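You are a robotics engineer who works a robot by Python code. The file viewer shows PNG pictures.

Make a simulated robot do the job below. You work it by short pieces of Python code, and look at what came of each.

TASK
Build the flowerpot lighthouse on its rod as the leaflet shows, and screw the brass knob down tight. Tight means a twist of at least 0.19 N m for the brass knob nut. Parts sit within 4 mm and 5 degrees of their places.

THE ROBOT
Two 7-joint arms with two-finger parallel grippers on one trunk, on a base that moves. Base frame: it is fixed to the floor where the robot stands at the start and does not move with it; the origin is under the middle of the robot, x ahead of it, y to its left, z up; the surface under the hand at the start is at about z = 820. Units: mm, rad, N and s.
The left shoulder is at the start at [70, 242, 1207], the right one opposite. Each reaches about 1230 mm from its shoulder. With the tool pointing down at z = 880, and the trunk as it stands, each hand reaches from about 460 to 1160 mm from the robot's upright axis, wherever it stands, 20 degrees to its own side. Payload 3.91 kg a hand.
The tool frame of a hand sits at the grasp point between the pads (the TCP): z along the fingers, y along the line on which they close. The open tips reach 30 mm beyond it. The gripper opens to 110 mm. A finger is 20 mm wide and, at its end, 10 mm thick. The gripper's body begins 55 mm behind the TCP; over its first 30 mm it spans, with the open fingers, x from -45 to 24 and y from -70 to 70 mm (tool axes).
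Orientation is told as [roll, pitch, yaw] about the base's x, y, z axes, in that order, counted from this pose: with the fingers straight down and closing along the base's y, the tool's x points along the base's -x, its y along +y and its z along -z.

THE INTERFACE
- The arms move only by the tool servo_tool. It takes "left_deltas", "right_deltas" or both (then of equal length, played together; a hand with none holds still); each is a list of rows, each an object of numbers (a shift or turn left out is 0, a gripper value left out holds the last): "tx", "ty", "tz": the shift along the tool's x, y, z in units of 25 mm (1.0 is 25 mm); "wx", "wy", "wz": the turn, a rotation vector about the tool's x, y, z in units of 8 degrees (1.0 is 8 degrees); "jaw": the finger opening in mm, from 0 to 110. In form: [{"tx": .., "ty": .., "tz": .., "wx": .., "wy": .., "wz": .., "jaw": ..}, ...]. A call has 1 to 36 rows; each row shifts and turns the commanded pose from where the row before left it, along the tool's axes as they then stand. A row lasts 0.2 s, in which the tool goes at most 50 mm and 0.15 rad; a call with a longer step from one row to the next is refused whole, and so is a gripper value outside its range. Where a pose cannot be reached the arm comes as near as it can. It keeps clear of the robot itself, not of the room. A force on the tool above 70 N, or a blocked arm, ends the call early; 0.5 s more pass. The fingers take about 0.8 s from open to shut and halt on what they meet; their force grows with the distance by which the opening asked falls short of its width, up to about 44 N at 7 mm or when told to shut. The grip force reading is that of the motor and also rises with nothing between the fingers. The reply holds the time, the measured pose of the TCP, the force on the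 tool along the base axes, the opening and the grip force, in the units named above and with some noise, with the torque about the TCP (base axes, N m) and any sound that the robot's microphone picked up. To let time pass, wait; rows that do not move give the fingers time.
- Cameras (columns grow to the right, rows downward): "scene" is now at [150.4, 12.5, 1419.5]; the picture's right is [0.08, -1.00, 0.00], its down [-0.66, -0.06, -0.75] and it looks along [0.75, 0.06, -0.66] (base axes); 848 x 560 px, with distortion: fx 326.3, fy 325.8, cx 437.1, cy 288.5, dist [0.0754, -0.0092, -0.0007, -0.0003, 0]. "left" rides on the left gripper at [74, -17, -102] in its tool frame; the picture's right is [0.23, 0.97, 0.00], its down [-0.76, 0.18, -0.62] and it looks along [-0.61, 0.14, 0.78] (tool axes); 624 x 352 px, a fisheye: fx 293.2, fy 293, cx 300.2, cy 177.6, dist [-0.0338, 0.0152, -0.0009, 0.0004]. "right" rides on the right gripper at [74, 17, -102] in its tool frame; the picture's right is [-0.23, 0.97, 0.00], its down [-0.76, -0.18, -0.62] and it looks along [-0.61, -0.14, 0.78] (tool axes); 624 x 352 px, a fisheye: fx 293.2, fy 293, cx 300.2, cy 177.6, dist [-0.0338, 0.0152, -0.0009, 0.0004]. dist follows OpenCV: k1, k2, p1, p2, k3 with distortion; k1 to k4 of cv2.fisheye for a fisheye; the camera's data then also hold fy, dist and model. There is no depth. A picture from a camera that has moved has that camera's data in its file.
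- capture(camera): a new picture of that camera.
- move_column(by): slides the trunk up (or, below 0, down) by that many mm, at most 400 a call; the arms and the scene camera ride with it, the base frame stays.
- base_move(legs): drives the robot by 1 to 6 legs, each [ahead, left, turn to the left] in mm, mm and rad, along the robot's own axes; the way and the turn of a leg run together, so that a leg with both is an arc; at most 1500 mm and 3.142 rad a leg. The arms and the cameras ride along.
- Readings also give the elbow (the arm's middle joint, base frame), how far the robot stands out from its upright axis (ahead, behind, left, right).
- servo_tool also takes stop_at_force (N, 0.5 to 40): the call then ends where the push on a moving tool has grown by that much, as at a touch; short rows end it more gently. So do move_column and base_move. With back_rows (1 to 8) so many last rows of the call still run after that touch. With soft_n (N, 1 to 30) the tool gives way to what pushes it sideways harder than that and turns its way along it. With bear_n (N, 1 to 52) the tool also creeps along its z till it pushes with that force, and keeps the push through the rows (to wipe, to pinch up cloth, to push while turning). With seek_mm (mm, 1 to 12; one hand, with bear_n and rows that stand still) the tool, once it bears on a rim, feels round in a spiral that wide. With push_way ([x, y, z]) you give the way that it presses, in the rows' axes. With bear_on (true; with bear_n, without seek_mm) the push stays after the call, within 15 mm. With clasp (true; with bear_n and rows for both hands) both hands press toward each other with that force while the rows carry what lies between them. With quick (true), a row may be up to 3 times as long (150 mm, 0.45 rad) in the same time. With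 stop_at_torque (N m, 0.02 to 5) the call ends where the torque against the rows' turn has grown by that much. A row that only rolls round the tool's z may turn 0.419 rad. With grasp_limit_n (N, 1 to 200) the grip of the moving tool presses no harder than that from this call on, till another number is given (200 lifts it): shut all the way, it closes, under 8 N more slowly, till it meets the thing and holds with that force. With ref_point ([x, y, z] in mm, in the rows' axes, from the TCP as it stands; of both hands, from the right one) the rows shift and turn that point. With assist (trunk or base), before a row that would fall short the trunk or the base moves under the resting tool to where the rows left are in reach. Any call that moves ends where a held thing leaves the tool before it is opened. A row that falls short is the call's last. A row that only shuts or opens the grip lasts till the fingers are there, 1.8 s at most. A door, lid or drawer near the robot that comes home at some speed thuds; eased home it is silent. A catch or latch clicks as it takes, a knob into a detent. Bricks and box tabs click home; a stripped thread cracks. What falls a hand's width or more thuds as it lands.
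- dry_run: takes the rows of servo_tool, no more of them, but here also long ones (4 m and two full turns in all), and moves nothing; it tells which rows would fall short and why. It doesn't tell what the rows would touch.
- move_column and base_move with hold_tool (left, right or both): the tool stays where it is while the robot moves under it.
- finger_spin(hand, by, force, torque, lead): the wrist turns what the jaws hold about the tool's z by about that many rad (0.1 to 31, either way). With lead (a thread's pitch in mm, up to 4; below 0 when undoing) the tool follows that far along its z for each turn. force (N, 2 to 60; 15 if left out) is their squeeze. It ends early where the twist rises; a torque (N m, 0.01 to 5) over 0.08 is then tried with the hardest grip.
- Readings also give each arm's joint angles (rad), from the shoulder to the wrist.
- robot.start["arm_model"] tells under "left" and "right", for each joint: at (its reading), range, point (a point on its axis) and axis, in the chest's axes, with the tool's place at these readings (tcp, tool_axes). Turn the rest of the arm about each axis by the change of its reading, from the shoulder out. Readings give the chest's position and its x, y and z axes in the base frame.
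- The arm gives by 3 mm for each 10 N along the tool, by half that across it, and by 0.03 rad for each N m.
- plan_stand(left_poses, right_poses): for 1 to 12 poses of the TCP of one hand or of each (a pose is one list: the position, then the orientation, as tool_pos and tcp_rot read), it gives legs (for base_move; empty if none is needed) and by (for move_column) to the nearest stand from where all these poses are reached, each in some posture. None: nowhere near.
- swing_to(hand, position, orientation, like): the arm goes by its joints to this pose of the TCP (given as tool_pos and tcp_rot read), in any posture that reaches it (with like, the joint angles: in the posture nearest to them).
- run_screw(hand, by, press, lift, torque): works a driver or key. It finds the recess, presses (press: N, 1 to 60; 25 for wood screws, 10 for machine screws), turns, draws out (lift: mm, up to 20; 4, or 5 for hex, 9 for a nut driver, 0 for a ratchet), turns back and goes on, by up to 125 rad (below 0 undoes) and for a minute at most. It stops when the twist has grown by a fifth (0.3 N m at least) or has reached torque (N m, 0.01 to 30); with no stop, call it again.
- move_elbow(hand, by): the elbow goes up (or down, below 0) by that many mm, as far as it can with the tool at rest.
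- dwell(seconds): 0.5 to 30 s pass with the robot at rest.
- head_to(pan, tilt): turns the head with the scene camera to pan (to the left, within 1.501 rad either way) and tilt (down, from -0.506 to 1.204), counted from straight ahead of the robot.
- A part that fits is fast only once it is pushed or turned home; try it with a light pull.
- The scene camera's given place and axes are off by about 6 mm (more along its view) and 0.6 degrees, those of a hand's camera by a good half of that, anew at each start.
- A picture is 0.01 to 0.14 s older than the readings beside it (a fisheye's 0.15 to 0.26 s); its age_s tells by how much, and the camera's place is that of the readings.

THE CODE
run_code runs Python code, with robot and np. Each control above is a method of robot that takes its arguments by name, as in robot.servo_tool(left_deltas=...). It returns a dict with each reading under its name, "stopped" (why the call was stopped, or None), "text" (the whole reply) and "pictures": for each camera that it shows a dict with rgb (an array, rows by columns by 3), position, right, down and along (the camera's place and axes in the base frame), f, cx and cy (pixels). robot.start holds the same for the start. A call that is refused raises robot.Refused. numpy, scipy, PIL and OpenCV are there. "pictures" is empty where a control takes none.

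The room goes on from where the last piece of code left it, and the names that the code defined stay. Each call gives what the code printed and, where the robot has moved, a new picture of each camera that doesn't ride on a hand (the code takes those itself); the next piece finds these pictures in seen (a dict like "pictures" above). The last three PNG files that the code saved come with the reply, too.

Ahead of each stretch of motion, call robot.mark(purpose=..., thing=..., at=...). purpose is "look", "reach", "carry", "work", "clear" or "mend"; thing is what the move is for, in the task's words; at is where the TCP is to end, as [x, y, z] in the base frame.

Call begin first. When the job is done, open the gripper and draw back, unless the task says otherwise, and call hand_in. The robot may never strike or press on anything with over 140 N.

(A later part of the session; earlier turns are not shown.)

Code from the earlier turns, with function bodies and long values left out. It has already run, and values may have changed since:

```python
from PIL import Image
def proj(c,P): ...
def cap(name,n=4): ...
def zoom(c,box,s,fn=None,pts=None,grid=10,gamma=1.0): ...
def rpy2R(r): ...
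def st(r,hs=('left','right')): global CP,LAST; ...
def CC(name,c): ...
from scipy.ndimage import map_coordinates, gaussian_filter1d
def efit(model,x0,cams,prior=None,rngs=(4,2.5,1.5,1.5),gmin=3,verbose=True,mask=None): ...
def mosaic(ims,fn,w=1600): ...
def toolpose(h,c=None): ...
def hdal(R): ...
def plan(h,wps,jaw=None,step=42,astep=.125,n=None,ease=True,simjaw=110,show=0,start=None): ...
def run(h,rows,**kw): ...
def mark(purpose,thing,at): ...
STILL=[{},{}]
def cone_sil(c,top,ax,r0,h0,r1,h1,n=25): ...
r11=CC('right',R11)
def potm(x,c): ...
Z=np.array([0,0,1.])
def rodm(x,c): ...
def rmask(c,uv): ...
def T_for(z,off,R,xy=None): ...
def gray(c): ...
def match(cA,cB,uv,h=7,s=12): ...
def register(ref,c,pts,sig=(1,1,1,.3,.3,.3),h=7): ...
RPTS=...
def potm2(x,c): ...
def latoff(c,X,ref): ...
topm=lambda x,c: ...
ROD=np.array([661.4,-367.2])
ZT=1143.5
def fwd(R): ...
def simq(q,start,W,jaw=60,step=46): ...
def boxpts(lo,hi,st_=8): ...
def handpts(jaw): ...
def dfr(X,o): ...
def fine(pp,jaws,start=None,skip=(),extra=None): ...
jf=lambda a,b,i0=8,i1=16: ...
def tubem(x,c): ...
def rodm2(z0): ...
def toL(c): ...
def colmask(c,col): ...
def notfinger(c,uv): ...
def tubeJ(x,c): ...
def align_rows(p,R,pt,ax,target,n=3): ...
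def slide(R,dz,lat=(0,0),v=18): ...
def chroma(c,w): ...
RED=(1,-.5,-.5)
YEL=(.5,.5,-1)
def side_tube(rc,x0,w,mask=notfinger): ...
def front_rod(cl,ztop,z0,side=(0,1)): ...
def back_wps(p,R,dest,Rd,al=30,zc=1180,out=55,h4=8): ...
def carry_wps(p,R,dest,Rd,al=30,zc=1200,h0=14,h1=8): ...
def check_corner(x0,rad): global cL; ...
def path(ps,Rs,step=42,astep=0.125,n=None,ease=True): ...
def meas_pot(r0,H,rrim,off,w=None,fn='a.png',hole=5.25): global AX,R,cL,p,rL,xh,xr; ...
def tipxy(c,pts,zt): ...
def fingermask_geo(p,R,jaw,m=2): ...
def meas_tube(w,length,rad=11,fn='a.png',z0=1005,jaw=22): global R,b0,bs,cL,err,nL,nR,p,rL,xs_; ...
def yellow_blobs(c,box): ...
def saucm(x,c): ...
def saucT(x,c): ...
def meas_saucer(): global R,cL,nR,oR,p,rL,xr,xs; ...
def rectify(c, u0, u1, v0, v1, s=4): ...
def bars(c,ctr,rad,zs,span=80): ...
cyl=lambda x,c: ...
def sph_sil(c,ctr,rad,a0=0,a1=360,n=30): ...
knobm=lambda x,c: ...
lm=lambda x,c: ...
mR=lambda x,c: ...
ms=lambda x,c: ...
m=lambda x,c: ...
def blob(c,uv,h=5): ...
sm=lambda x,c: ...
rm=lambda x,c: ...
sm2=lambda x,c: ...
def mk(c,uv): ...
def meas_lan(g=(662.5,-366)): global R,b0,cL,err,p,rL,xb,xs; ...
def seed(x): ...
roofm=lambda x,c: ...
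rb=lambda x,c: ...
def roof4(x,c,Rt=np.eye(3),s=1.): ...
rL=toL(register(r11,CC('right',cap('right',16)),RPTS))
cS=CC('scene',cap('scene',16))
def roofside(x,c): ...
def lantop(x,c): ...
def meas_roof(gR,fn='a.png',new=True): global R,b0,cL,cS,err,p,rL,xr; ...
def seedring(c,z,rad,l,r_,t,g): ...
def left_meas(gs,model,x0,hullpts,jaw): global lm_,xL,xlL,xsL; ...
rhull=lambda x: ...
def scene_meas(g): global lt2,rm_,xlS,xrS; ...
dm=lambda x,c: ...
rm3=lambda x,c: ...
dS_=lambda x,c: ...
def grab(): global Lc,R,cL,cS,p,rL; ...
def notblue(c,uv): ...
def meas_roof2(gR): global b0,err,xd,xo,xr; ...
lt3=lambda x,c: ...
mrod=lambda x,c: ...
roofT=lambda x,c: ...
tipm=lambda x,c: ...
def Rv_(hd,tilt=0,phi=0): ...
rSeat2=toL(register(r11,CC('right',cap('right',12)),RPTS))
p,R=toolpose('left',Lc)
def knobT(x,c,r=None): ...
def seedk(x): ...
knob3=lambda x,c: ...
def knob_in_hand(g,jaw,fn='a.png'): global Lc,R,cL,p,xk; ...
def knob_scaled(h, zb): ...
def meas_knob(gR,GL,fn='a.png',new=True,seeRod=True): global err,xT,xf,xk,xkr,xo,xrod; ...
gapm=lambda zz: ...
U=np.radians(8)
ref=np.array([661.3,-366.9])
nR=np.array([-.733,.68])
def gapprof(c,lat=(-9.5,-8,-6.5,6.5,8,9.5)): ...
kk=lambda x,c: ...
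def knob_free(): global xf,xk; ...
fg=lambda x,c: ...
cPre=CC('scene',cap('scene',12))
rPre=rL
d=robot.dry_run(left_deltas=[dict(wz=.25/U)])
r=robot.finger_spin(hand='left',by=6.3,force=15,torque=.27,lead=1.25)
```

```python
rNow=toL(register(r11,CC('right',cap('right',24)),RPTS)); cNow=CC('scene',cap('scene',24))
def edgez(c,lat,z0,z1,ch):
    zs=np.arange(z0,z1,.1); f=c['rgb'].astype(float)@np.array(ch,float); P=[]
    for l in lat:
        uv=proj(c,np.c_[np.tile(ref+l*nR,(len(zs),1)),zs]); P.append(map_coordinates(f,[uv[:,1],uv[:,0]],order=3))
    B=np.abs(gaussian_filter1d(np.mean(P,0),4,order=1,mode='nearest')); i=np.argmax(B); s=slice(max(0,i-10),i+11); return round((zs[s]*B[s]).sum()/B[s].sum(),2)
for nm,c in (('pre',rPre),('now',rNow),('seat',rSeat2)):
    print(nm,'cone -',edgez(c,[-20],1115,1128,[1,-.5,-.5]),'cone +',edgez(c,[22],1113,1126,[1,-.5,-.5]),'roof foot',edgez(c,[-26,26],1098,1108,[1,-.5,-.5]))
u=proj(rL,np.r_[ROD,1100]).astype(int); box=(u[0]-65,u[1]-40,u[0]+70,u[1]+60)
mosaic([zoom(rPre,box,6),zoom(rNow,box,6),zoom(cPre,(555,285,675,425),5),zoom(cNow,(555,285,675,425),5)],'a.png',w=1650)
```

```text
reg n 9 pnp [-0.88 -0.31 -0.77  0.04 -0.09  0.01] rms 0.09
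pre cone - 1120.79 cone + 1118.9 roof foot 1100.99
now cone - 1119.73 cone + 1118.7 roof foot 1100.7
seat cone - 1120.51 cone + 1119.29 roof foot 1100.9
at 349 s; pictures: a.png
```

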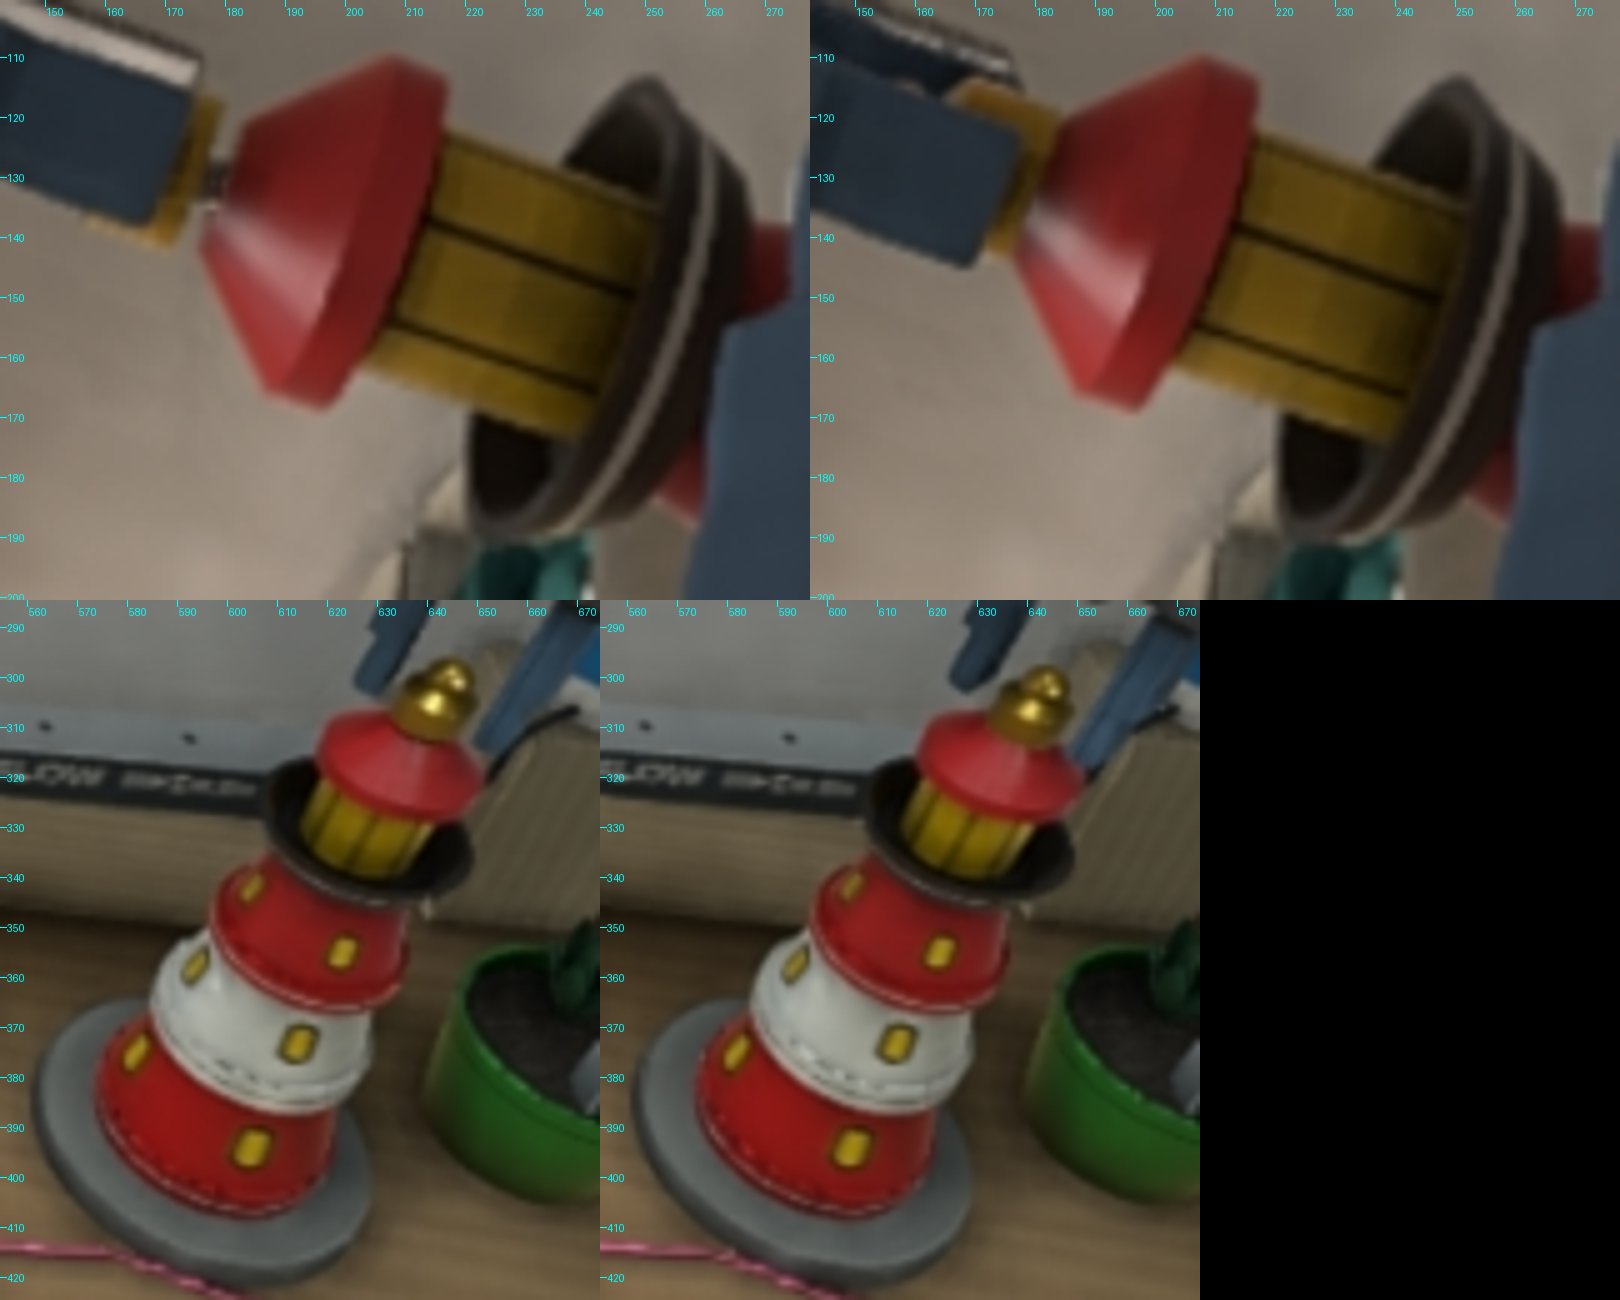

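```python
mark('work','brass knob',p)
w=np.array([1,2,3,3,3,3,3,3,2,1.]); ang=w/w.sum()*3.14
r=run('left',[dict(wz=float(-a/U)) for a in ang])
r=run('left',[dict(jaw=0)]+STILL,grasp_limit_n=40)
def tq(r): return -np.array(r['left_ft_torque'])[2]
print('torque about z at rest',r['left_ft_torque'])
q0=r['left_joint angles'][6]
r=run('left',[dict(wz=float(.05/U))]+[dict(wz=float(.1/U)) for i in range(29)],stop_at_torque=.16)
print('turned',q0-r['left_joint angles'][6],'T',r['left_ft_torque']); print(r['text'].split('\n')[-3:])
```

```text
t 352.5 stopped: None chest [9.4, -6.8, 1412.2]
left p [661.7, -364.9, 1170.0] hd 110.7 al 89.6 ytilt 0.11 F [0.2, 0.1, 0.2] T [0.0, -0.01, 0.01] w 39.1 0.0 
   el [566.2, 115.0, 1235.4] q [1.211, -0.171, -1.255, 1.412, 1.136, -1.866, 0.529]
  >> ["left joints allow a turn about the tool's z of: [3.491, -2.443]", 'stops so far: 1']
   cam-derived [ 662.  -365.6 1167.8] [126.69  89.87   0.33]
t 353.5 stopped: None chest [9.1, -4.7, 1410.5]
left p [661.1, -364.5, 1168.1] hd 103.5 al 89.6 ytilt 0.17 F [-0.3, -3.0, 0.3] T [-0.01, -0.02, -0.03] w 24.8 43.6 
   el [570.0, 117.4, 1236.3] q [1.21, -0.171, -1.255, 1.414, 1.136, -1.866, 0.531]
  >> ['left_mean force: [-0.39, -1.56, 0.17]', 'right_mean force: [0.14, 0.21, -0.18]', "left joints allow a turn about the tool's z of: [3.491, -2.443]", 'stops so far: 1']
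   cam-derived [ 660.1 -366.  1166.5] [126.58  89.66   0.18]
torque about z at rest [-0.01, -0.02, -0.03]
t 354.4 stopped: stopped in row 3 (left hand): the torque grew by the amount asked; the commanded pose is now the measured one chest [10.5, -6.2, 1410.1]
left p [661.8, -362.9, 1167.9] hd 112.8 al 89.5 ytilt 0.11 F [2.3, -1.1, 0.4] T [-0.03, 0.04, -0.07] w 24.6 44.2 
   el [570.6, 121.6, 1244.2] q [1.229, -0.164, -1.274, 1.414, 1.164, -1.848, 0.513]
  >> ["left joints allow a turn about the tool's z of: [3.491, -2.618]", 'stops so far: 1']
   cam-derived [ 661.1 -364.5 1167.1] [125.17  89.62   0.06]
turned 0.018000000000000016 T [-0.03, 0.04, -0.07]
['head pan, tilt: [0.084, 0.716]', 'stops so far: 1', 'stopped in row 3 (left hand): the torque grew by the amount asked; the commanded pose is now the measured one']
at 354 s; pictures: scene
```

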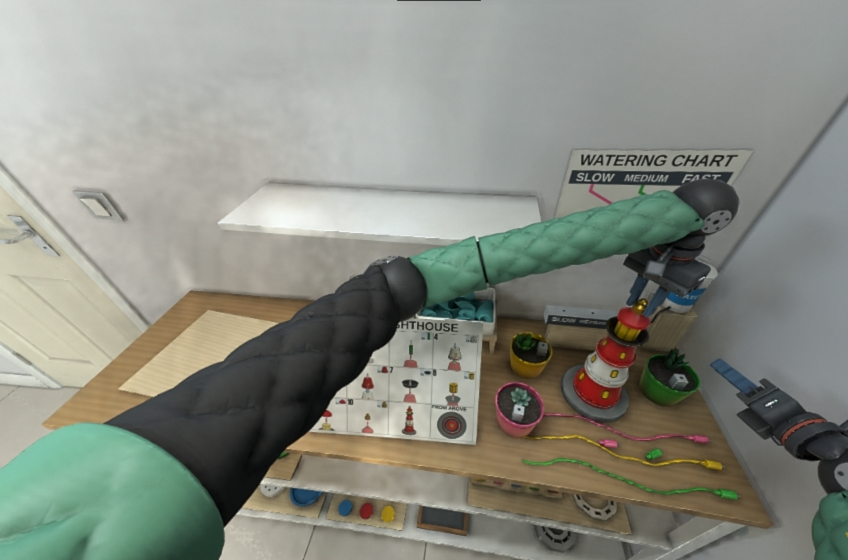

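```python
c_=robot.capture(camera='right'); print([k for k in c_.keys()]); print(c_['text'][:600])
```

```text
['stopped', 'text', 'taken', 'pictures']
taken
at 354 s; pictures: none, as the robot has not moved
```

```python
def yaw(r): return hdal(rpy2R(r['left_tcp_rot']))[0]
y0=yaw(LAST); print(y0)
for k in range(3):
    r=robot.servo_tool(left_deltas=[dict(wz=float(.01/U))]*2,stop_at_torque=.45); LAST=r
    print(k,'t',r['clock'],'yaw',yaw(r),'q7',r['left_joint angles'][6],'T',r['left_ft_torque'],'F',r['left_force'],'w',r['left_gripper_width'],r['stopped'],[l for l in r['text'].split('\n') if 'sound' in l or 'crack' in l])
    if r['stopped'] or abs(r['left_ft_torque'][2])>.22: break
```

```text
125.28
0 t 355.1 yaw 124.54 q7 0.518 T [0.03, -0.05, 0.1] F [1.2, 4.8, 0.8] w 24.6 None []
1 t 355.8 yaw 123.51 q7 0.517 T [-0.07, 0.0, 0.11] F [1.6, 2.5, 0.1] w 24.6 None []
2 t 356.4 yaw 122.25 q7 0.499 T [0.1, -0.11, 0.19] F [3.6, 1.0, -0.4] w 24.6 None []
at 356 s; pictures: scene
```

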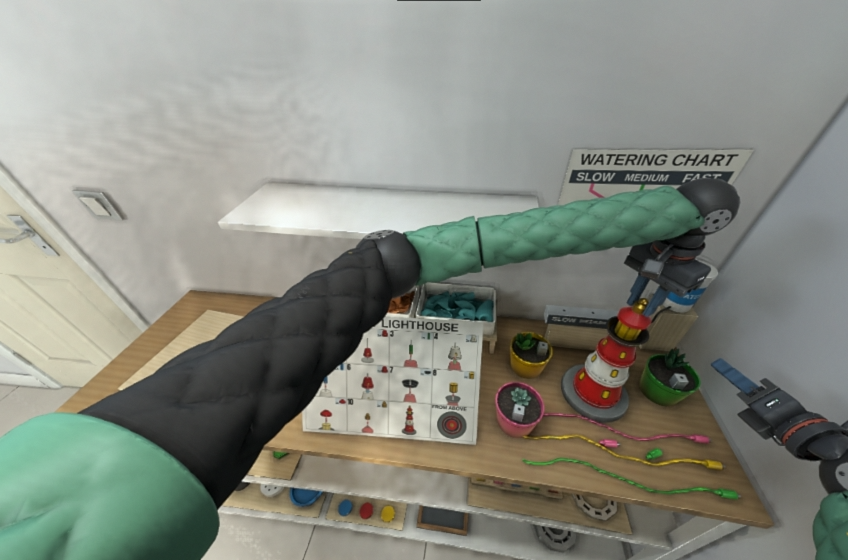

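```python
for k in range(4):
    r=robot.servo_tool(left_deltas=[dict(wz=float(.0125/U))]*2,stop_at_torque=.3); LAST=r
    print(k,'t',r['clock'],'yaw',yaw(r),'q7',r['left_joint angles'][6],'T',r['left_ft_torque'],'F',r['left_force'],'w',r['left_gripper_width'],r['stopped'],[l for l in r['text'].split('\n') if not any(l.startswith(k) for k in robot.start.keys())])
    if r['stopped'] or abs(r['left_ft_torque'][2])>.27: break
```

```text
0 t 356.9 yaw 120.98 q7 0.476 T [-0.06, -0.05, 0.27] F [3.1, 1.3, 0.7] w 24.6 None ["left joints allow a turn about the tool's z of: [3.491, -2.618]", 'stops so far: 1']
1 t 357.4 yaw 119.78 q7 0.454 T [-0.03, 0.01, 0.27] F [1.7, 1.1, -0.4] w 24.6 None ["left joints allow a turn about the tool's z of: [3.316, -2.618]", 'stops so far: 1']
2 t 358.1 yaw 117.95 q7 0.422 T [0.03, -0.03, 0.21] F [1.9, 2.4, 0.7] w 24.6 None ["left joints allow a turn about the tool's z of: [3.316, -2.618]", 'stops so far: 1']
3 t 358.9 yaw 116.4 q7 0.396 T [-0.05, -0.05, 0.21] F [1.8, 3.2, -0.1] w 24.6 None ["left joints allow a turn about the tool's z of: [3.316, -2.793]", 'stops so far: 1']
at 359 s; pictures: scene
```

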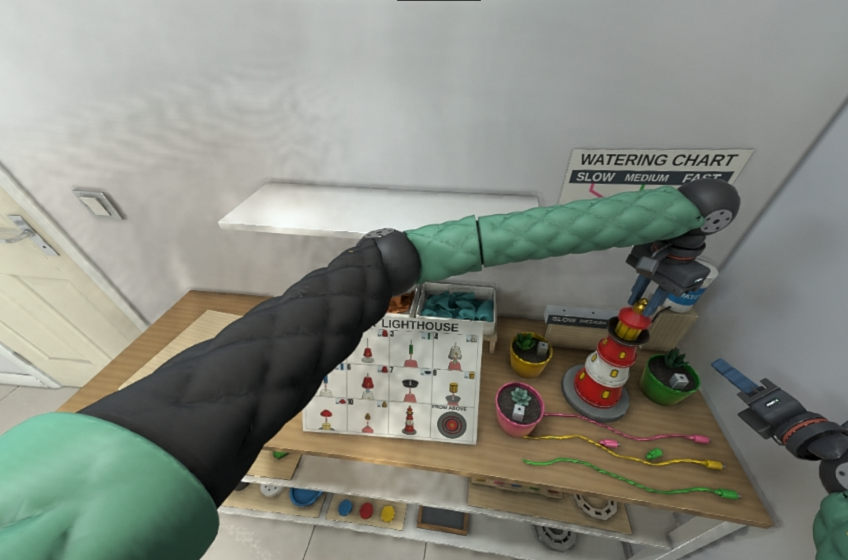

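```python
rNow2=toL(register(r11,CC('right',cap('right',24)),RPTS)); cNow2=CC('scene',cap('scene',24)); Lc=cap('left',16); cL=CC('left',Lc)
for c in (rPre,rNow,rNow2): print(bars(c,np.r_[ref,1090],21,np.arange(1080,1097,2),span=70)[2])
mosaic([zoom(rNow,box,6),zoom(rNow2,box,6),zoom(cNow,(555,285,675,425),4.5),zoom(cNow2,(555,285,675,425),4.5),zoom(cL,(240,40,360,190),4.2,gamma=.8)],'a.png',w=1650)
```

```text
reg n 9 pnp [-1.   -0.21 -0.66  0.03 -0.12  0.02] rms 0.13
[(np.float64(197.2), -58), (np.float64(242.2), -57), (np.float64(288.2), -16)]
[(np.float64(194.3), -58), (np.float64(239.3), -59), (np.float64(285.3), -19)]
[(np.float64(195.3), -60), (np.float64(239.3), -59), (np.float64(287.3), -20)]
at 359 s; pictures: a.png
```

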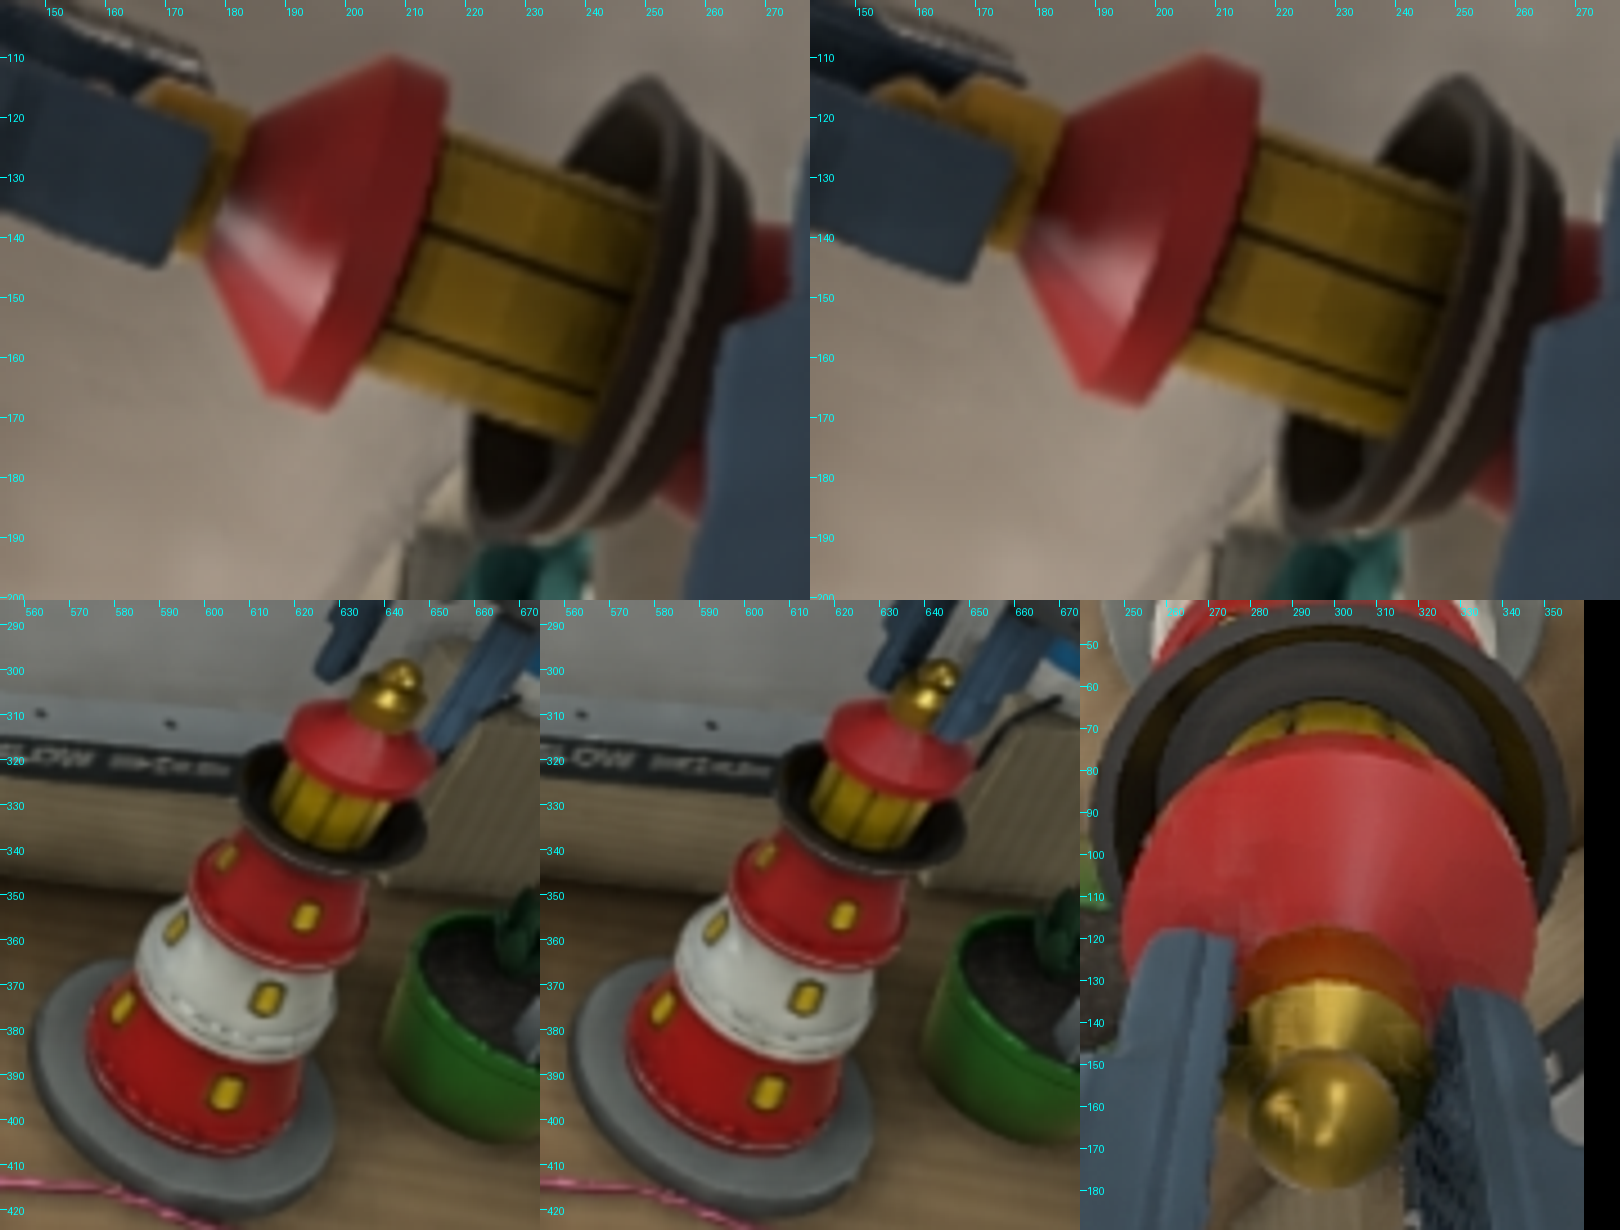

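```python
T=[robot.dwell(seconds=.5)['left_ft_torque'][2] for i in range(3)]; print(T); T0=np.mean(T)
grow=float(np.clip(.31-T0,.06,.25)); y1=yaw(LAST)
r=run('left',[dict(wz=float(.02/U)),dict(wz=float(.035/U))]+[dict(wz=float(.05/U))]*22,stop_at_torque=grow)
print('grow',grow,'turned deg',y1-yaw(r))
```

```text
[0.04, 0.12, 0.04]
t 361.3 stopped: stopped in row 3 (left hand): the torque grew by the amount asked; the commanded pose is now the measured one chest [8.9, -5.5, 1407.2]
left p [664.2, -364.2, 1168.8] hd 114.6 al 89.3 ytilt -0.00 F [0.4, 2.2, 0.5] T [-0.03, -0.06, -0.08] w 24.6 43.7 
   el [586.9, 131.2, 1287.2] q [1.326, -0.143, -1.382, 1.41, 1.288, -1.751, 0.365]
  >> ["left joints allow a turn about the tool's z of: [3.316, -2.793]", 'stops so far: 1']
   cam-derived [ 661.5 -365.8 1167. ] [114.63  89.52   0.02]
grow 0.24333333333333335 turned deg 1.7700000000000102
at 361 s; pictures: scene
```

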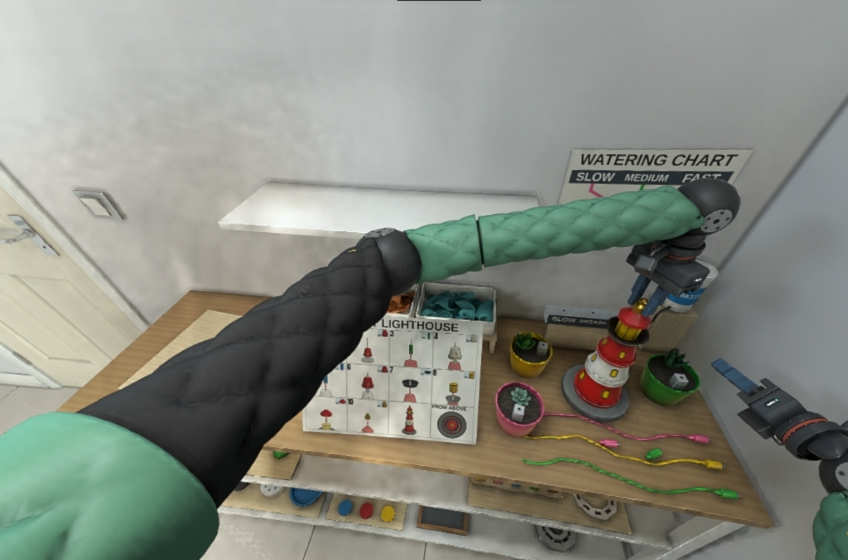

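```python
T=[robot.dwell(seconds=.5)['left_ft_torque'][2] for i in range(2)]; print(T); T0=np.mean(T)
grow=float(.35-T0); y1=yaw(LAST); rB=toL(register(r11,CC('right',cap('right',24)),RPTS))
r=run('left',[dict(wz=float(.015/U))]*26,stop_at_torque=grow)
print('grow',grow,'turned deg',y1-yaw(r))
rC=toL(register(r11,CC('right',cap('right',24)),RPTS))
for c in (rB,rC): print(bars(c,np.r_[ref,1090],21,np.arange(1080,1097,2),span=70)[2])
u=proj(rC,np.r_[ROD,ZT-10]).astype(int)
mosaic([zoom(c,(u[0]-35,u[1]-28,u[0]+45,u[1]+38),10) for c in (rB,rC)],'a.png')
```

```text
[-0.03, -0.01]
reg n 9 pnp [-0.78 -0.3  -0.61  0.05 -0.1   0.02] rms 0.09
t 364.4 stopped: stopped in row 6 (left hand): the torque grew by the amount asked; the commanded pose is now the measured one chest [9.5, -5.5, 1407.6]
left p [664.4, -364.3, 1168.7] hd 111.1 al 89.4 ytilt 0.00 F [-1.6, 2.7, -0.5] T [0.01, -0.06, -0.02] w 24.6 44.0 
   el [585.5, 128.6, 1288.3] q [1.328, -0.143, -1.386, 1.408, 1.292, -1.749, 0.302]
  >> ["left joints allow a turn about the tool's z of: [3.316, -2.793]", 'stops so far: 1']
   cam-derived [ 661.7 -365.4 1167.3] [111.07  89.54  -0.14]
grow 0.37 turned deg 3.5600000000000023
reg n 9 pnp [-0.77 -0.26 -0.64  0.04 -0.1   0.03] rms 0.11
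[(np.float64(194.3), -59), (np.float64(239.3), -59), (np.float64(286.3), -26)]
[(np.float64(193.3), -60), (np.float64(237.3), -60), (np.float64(284.3), -31)]
at 364 s; pictures: scene, a.png
```

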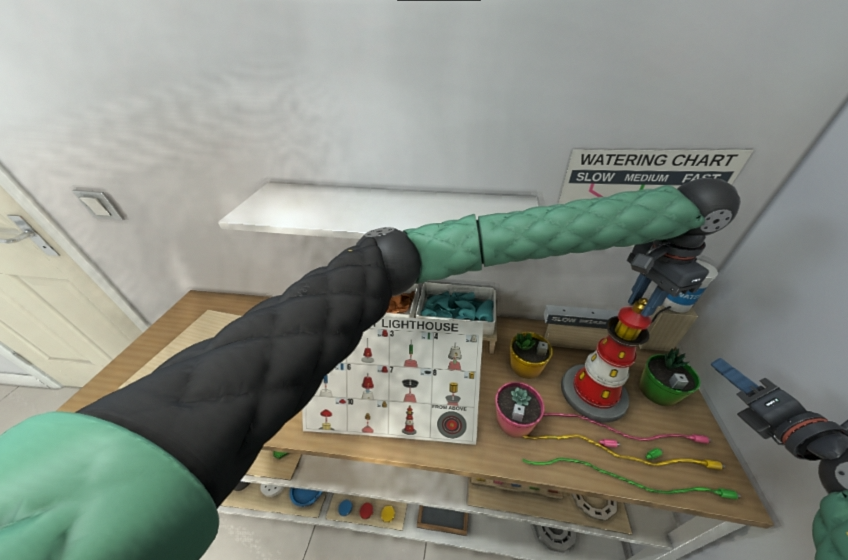

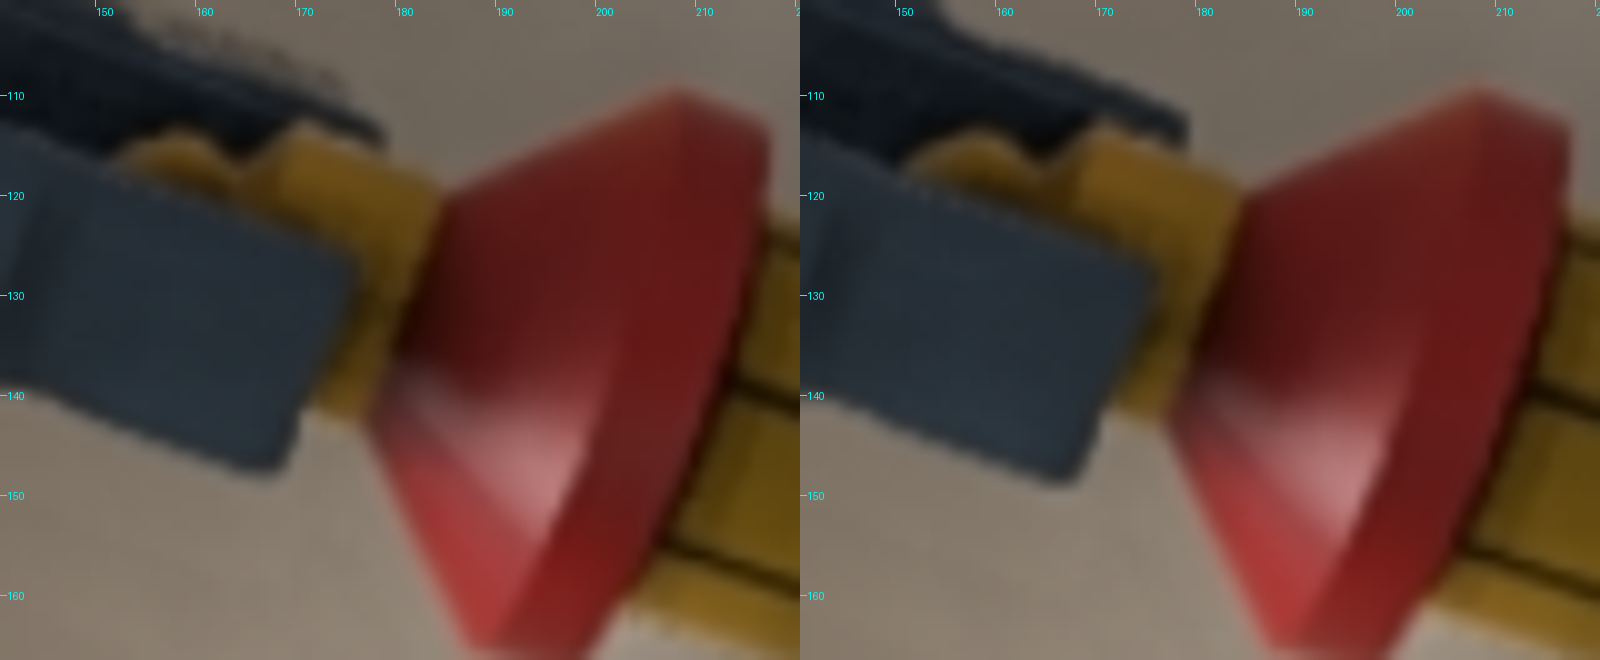

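```python
p,R=toolpose('left'); hd=hdal(R)[0]
Wc=[(p+[0,0,42],R),((600,-280,1228),Rv_(hd,10,-55))]
rows=plan('left',Wc,step=30,simjaw=70,show=2,ease=(2,3)); fine(plan.pp,70,start=(p,R))
mark('clear','brass knob',Wc[-1][0])
r=run('left',[dict(jaw=70)],grasp_limit_n=200)
r=run('left',rows+STILL)
grab(); rE=rL; cE=cS
u=proj(rL,np.r_[ROD,1100]).astype(int)
mosaic([zoom(cS,(550,280,680,430),6),zoom(rL,(u[0]-75,u[1]-45,u[0]+70,u[1]+60),5.8),Image.fromarray(Lc['rgb']).resize((1248,704),Image.BICUBIC)],'a.png',w=1650)
```

```text
0 [ 662. -365. 1176.] [ 586.  119. 1291.] [ 1.33 -0.15 -1.38  1.41  1.3  -1.76  0.31] [ 29. 124. 239.  68. 315. 260.]
2 [ 656. -358. 1218.] [ 591.  128. 1308.] [ 1.36 -0.13 -1.34  1.46  1.32 -1.78  0.33] [ 44. 139. 250.  69. 356. 291.]
4 [ 624. -314. 1227.] [ 597.  186. 1294.] [ 1.34 -0.02 -1.32  1.68  1.28 -1.74  0.42] [ 67. 124. 299.  60. 365. 279.]
6 [ 604. -286. 1228.] [ 597.  218. 1285.] [ 1.32  0.04 -1.32  1.79  1.26 -1.73  0.46] [ 91. 115. 329.  58. 365. 272.]
7 [ 600. -280. 1228.] [ 597.  224. 1283.] [ 1.32  0.05 -1.32  1.81  1.25 -1.73  0.47] [ 96. 114. 334.  58. 365. 271.]
left min clear [rod leaf wall shelf table pink] [ 29. 114. 239.  58. 315. 260.] limit margin [1.6  0.25 1.19 0.7  1.55 0.23 2.53]
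fine {'rod': 30.2, 't_lantern': 39.1, 't_roof': 25.3}
t 365.2 stopped: None chest [9.7, -6.0, 1407.6]
left p [662.7, -364.7, 1167.6] hd 122.4 al 89.4 ytilt -0.11 F [-0.3, 0.2, 0.5] T [-0.02, -0.02, 0.01] w 70.0 0.1 
   el [585.5, 128.6, 1288.3] q [1.33, -0.145, -1.384, 1.407, 1.293, -1.749, 0.302]
  >> ['left_mean force: [-0.56, 0.5, -0.42]', 'right_mean force: [0.11, 0.16, -0.06]', "left joints allow a turn about the tool's z of: [3.316, -2.793]", 'stops so far: 1']
   cam-derived [ 661.6 -365.7 1168.2] [110.98  89.42  -0.15]
t 367.4 stopped: None chest [9.5, -3.3, 1407.5]
left p [601.1, -278.6, 1229.7] hd -55.0 al 80.0 ytilt 2.37 F [-0.7, -0.1, -1.1] T [0.01, -0.01, 0.01] w 70.0 0.0 
   el [604.6, 239.9, 1308.7] q [1.375, 0.061, -1.363, 1.808, 1.299, -1.674, 0.487]
  >> ['left_mean force: [0.34, 0.49, 0.15]', 'right_mean force: [0.12, -0.22, 0.25]', "left joints allow a turn about the tool's z of: [3.491, -2.618]", 'stops so far: 1']
   cam-derived [ 600.6 -280.  1228.7] [111.4   99.71   2.43]
reg n 9 pnp [-1.22 -0.1  -0.64  0.06 -0.08  0.01] rms 0.08
at 367 s; pictures: scene, a.png
```

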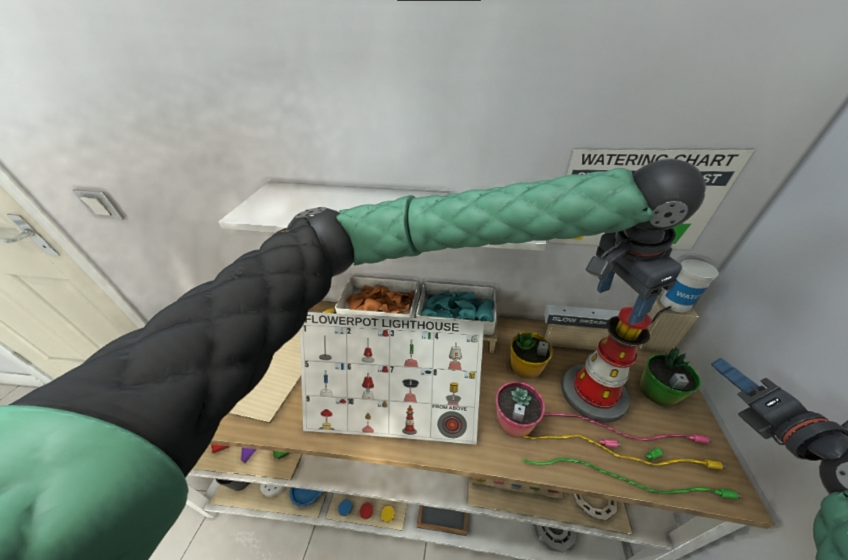

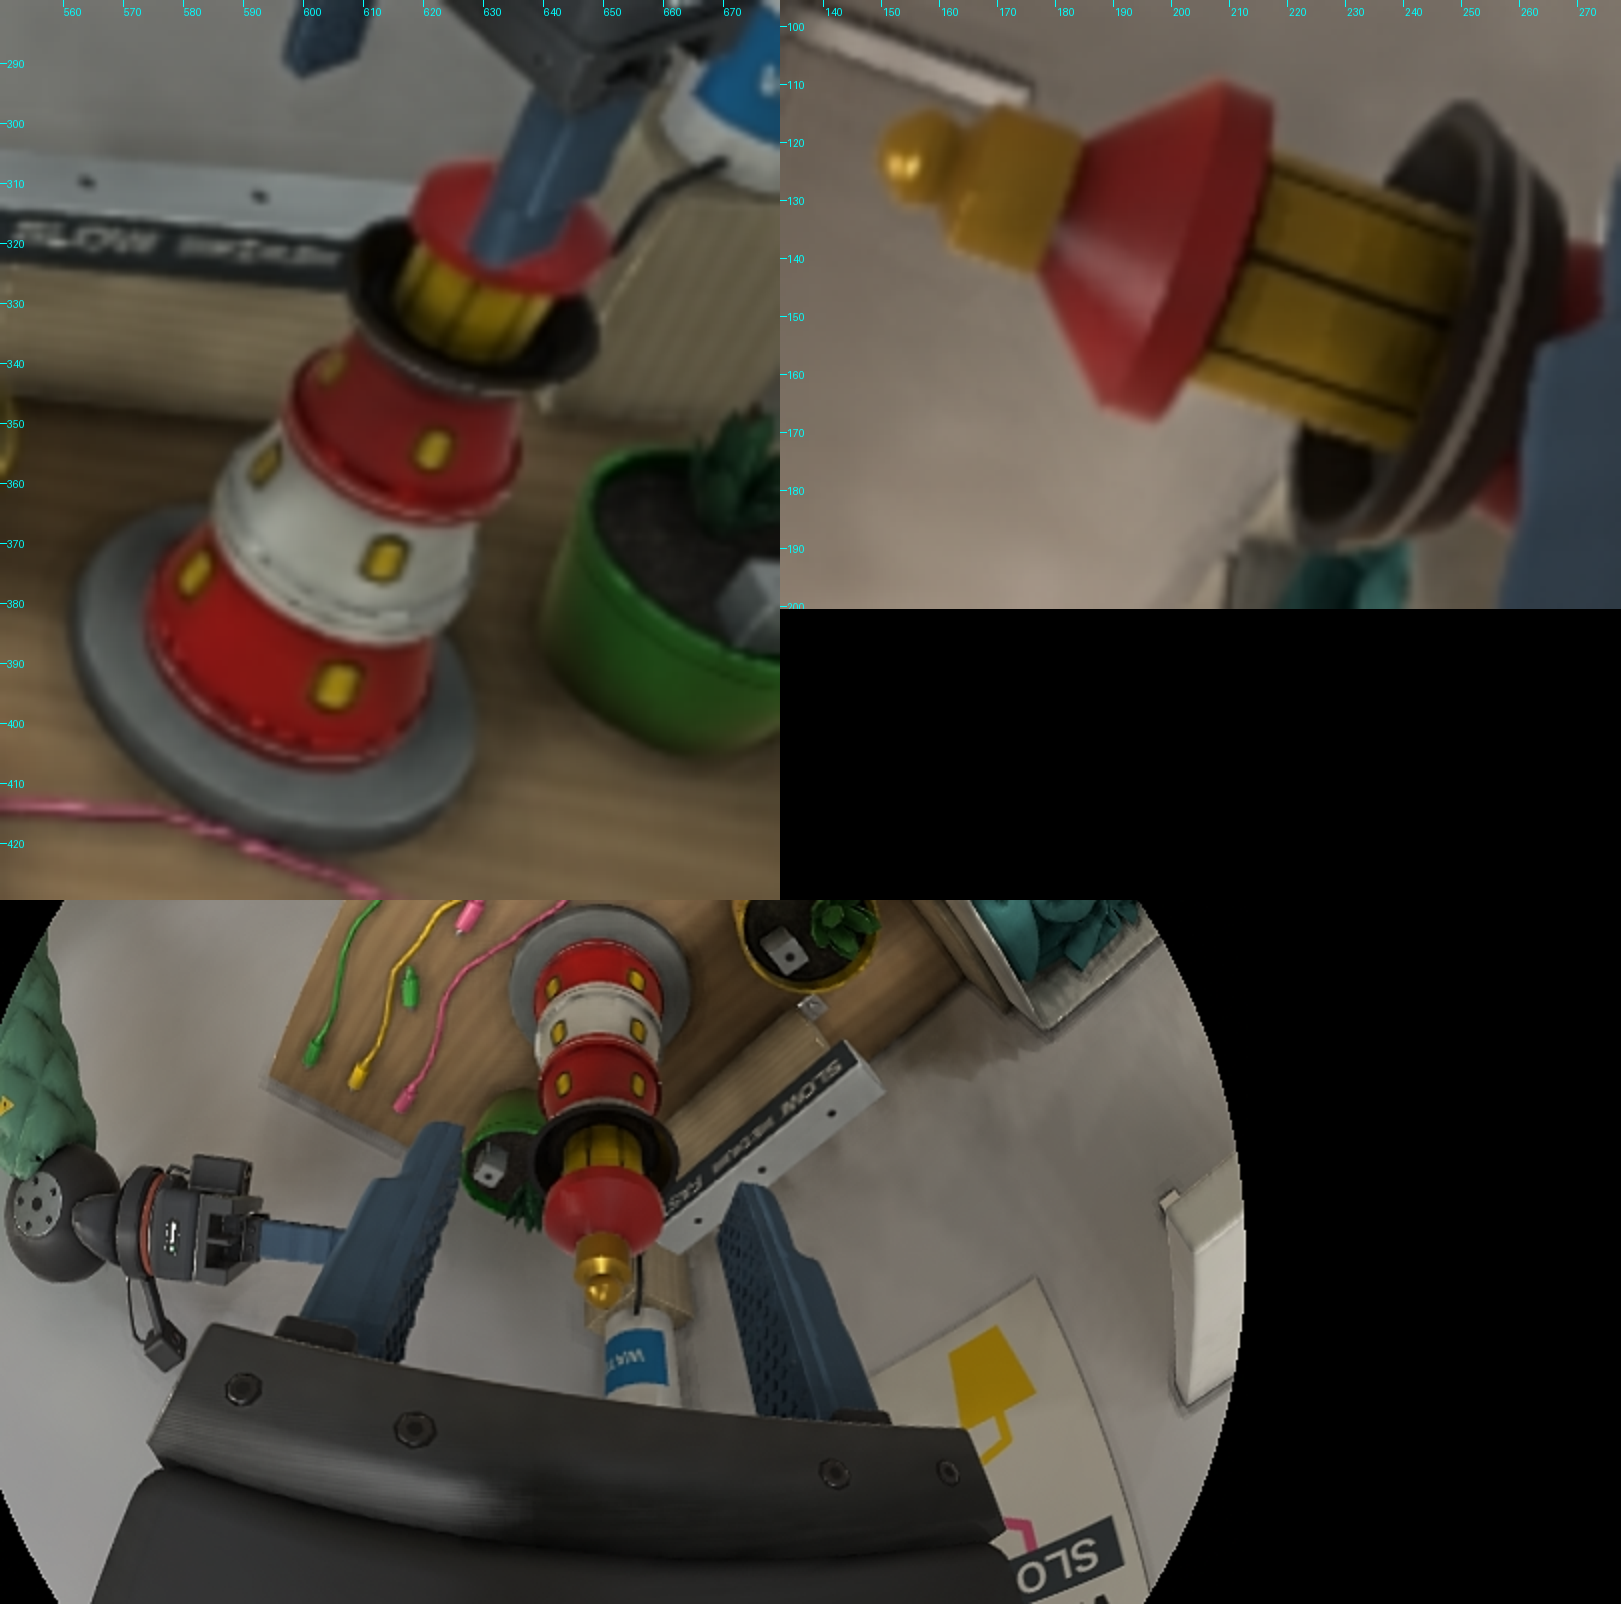

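```python
xr=efit(roofside,[*ref,1103,.96],[chroma(rL,RED)],prior=[3,3,3,.01],rngs=(3,2,1.5),gmin=2,mask=notblue); print('roof lateral %.1f, foot z %.1f'%(latoff(rL,xr,ref)[1],xr[2]))
lb=lambda x,c: cone_sil(c,np.r_[x[:2],1099],Z,x[2],0,x[2],18,14)
xl=efit(lb,[*ref,21],[rL],prior=[2,2,1],rngs=(2,1.5),gmin=1.5); print('lantern lateral %.1f'%latoff(rL,xl,ref)[1])
kb=lambda x,c: cone_sil(c,np.r_[x[:2],1143],Z,x[2],1,x[2],11,12)
xk=efit(kb,[*ref,12.8],[chroma(rL,YEL)],prior=[2,2,1],rngs=(2,1.5),gmin=1.5); print('knob lateral %.1f'%latoff(rL,xk,ref)[1])
s0=robot.start['pictures']['scene']['rgb']
mosaic([Image.fromarray(s0).resize((1272,840),Image.BICUBIC),Image.fromarray(cS['rgb']).resize((1272,840),Image.BICUBIC)],'a.png',w=1300)
```

```text
fit [ 663.28 -365.52 1103.12    0.95] +- [2.01 2.16 0.5  0.01] n 76 med 0.16 px
roof lateral -0.5, foot z 1103.1
  fit [ 662.28 -367.48   20.  ] +- [1.5  1.61 0.17] n 31 med 0.15 px
lantern lateral -1.1
  fit [ 661.84 -367.23   11.62] +- [1.4  1.51 0.1 ] n 27 med 0.06 px
knob lateral -0.6
at 367 s; pictures: a.png
```

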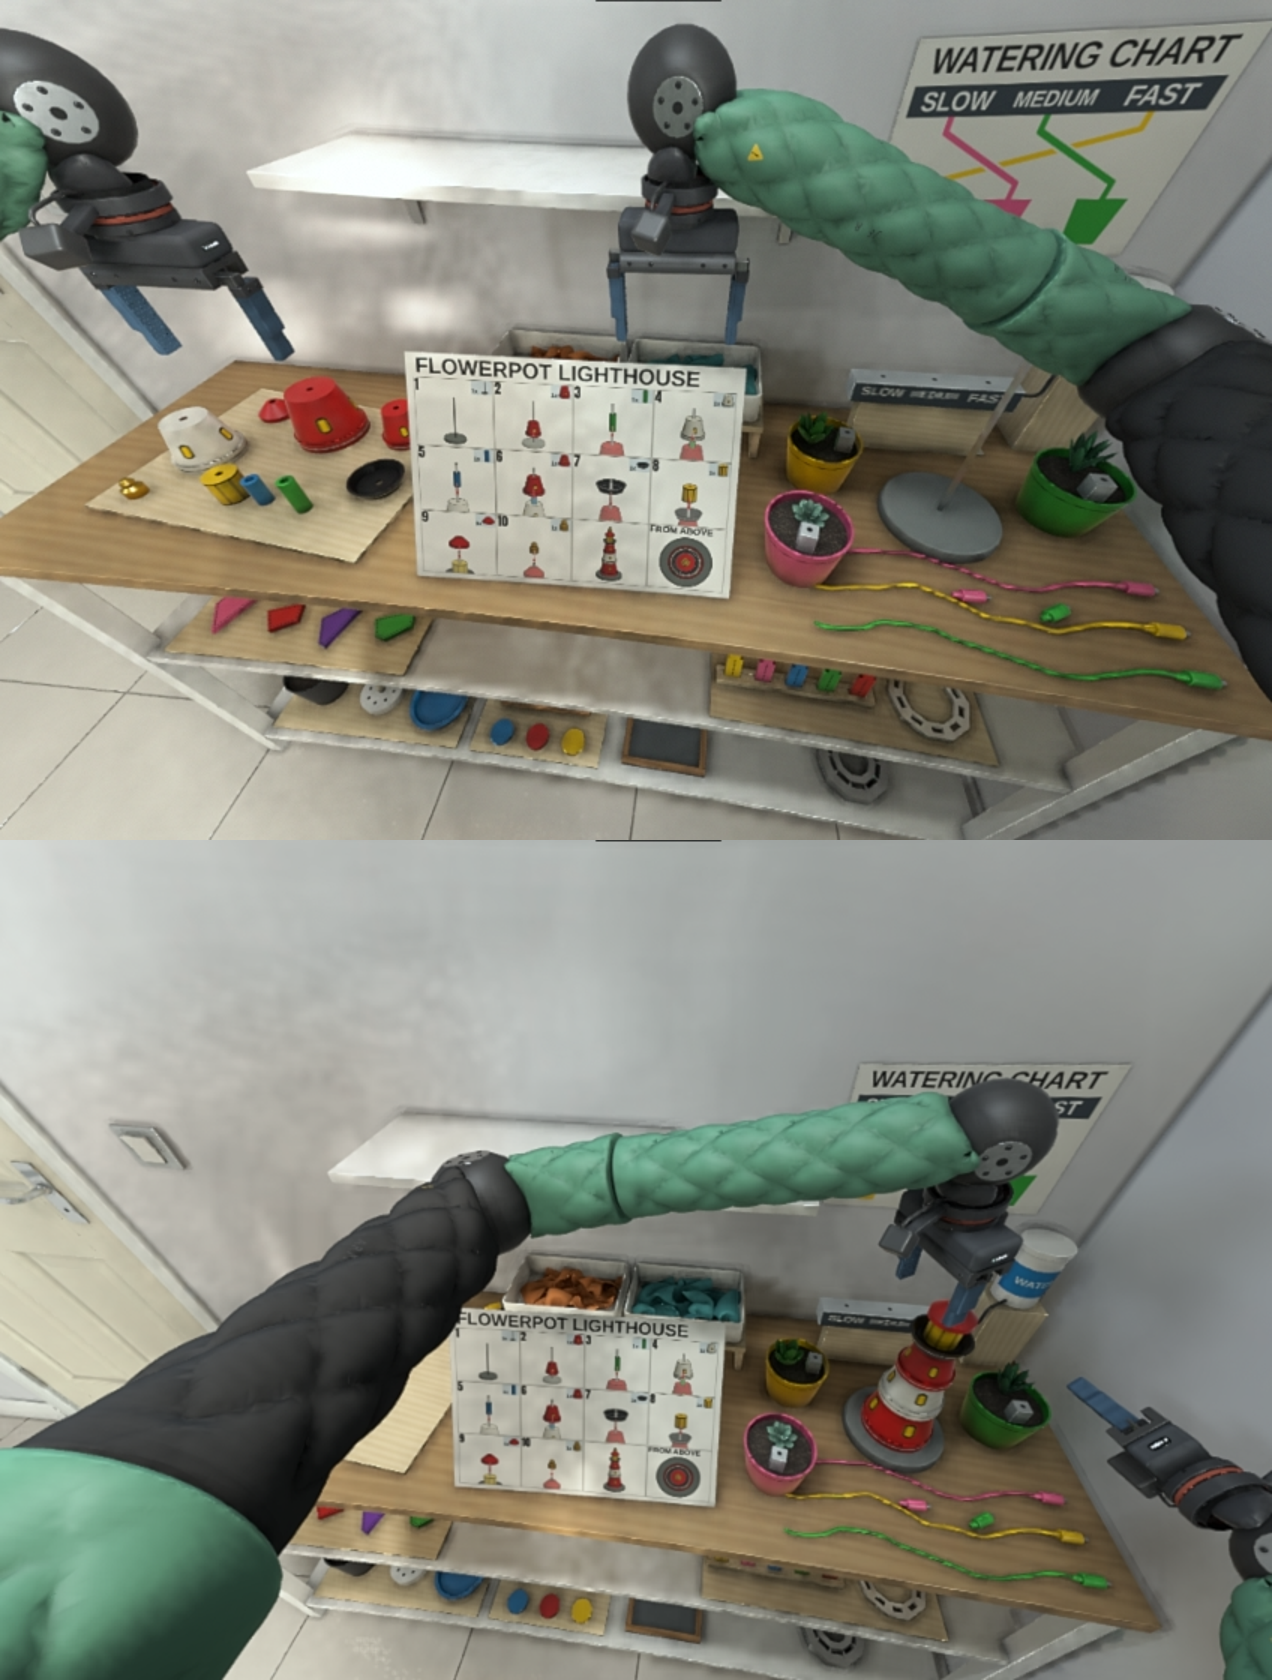

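Request:
hand_in()

```text
Handed in.
```

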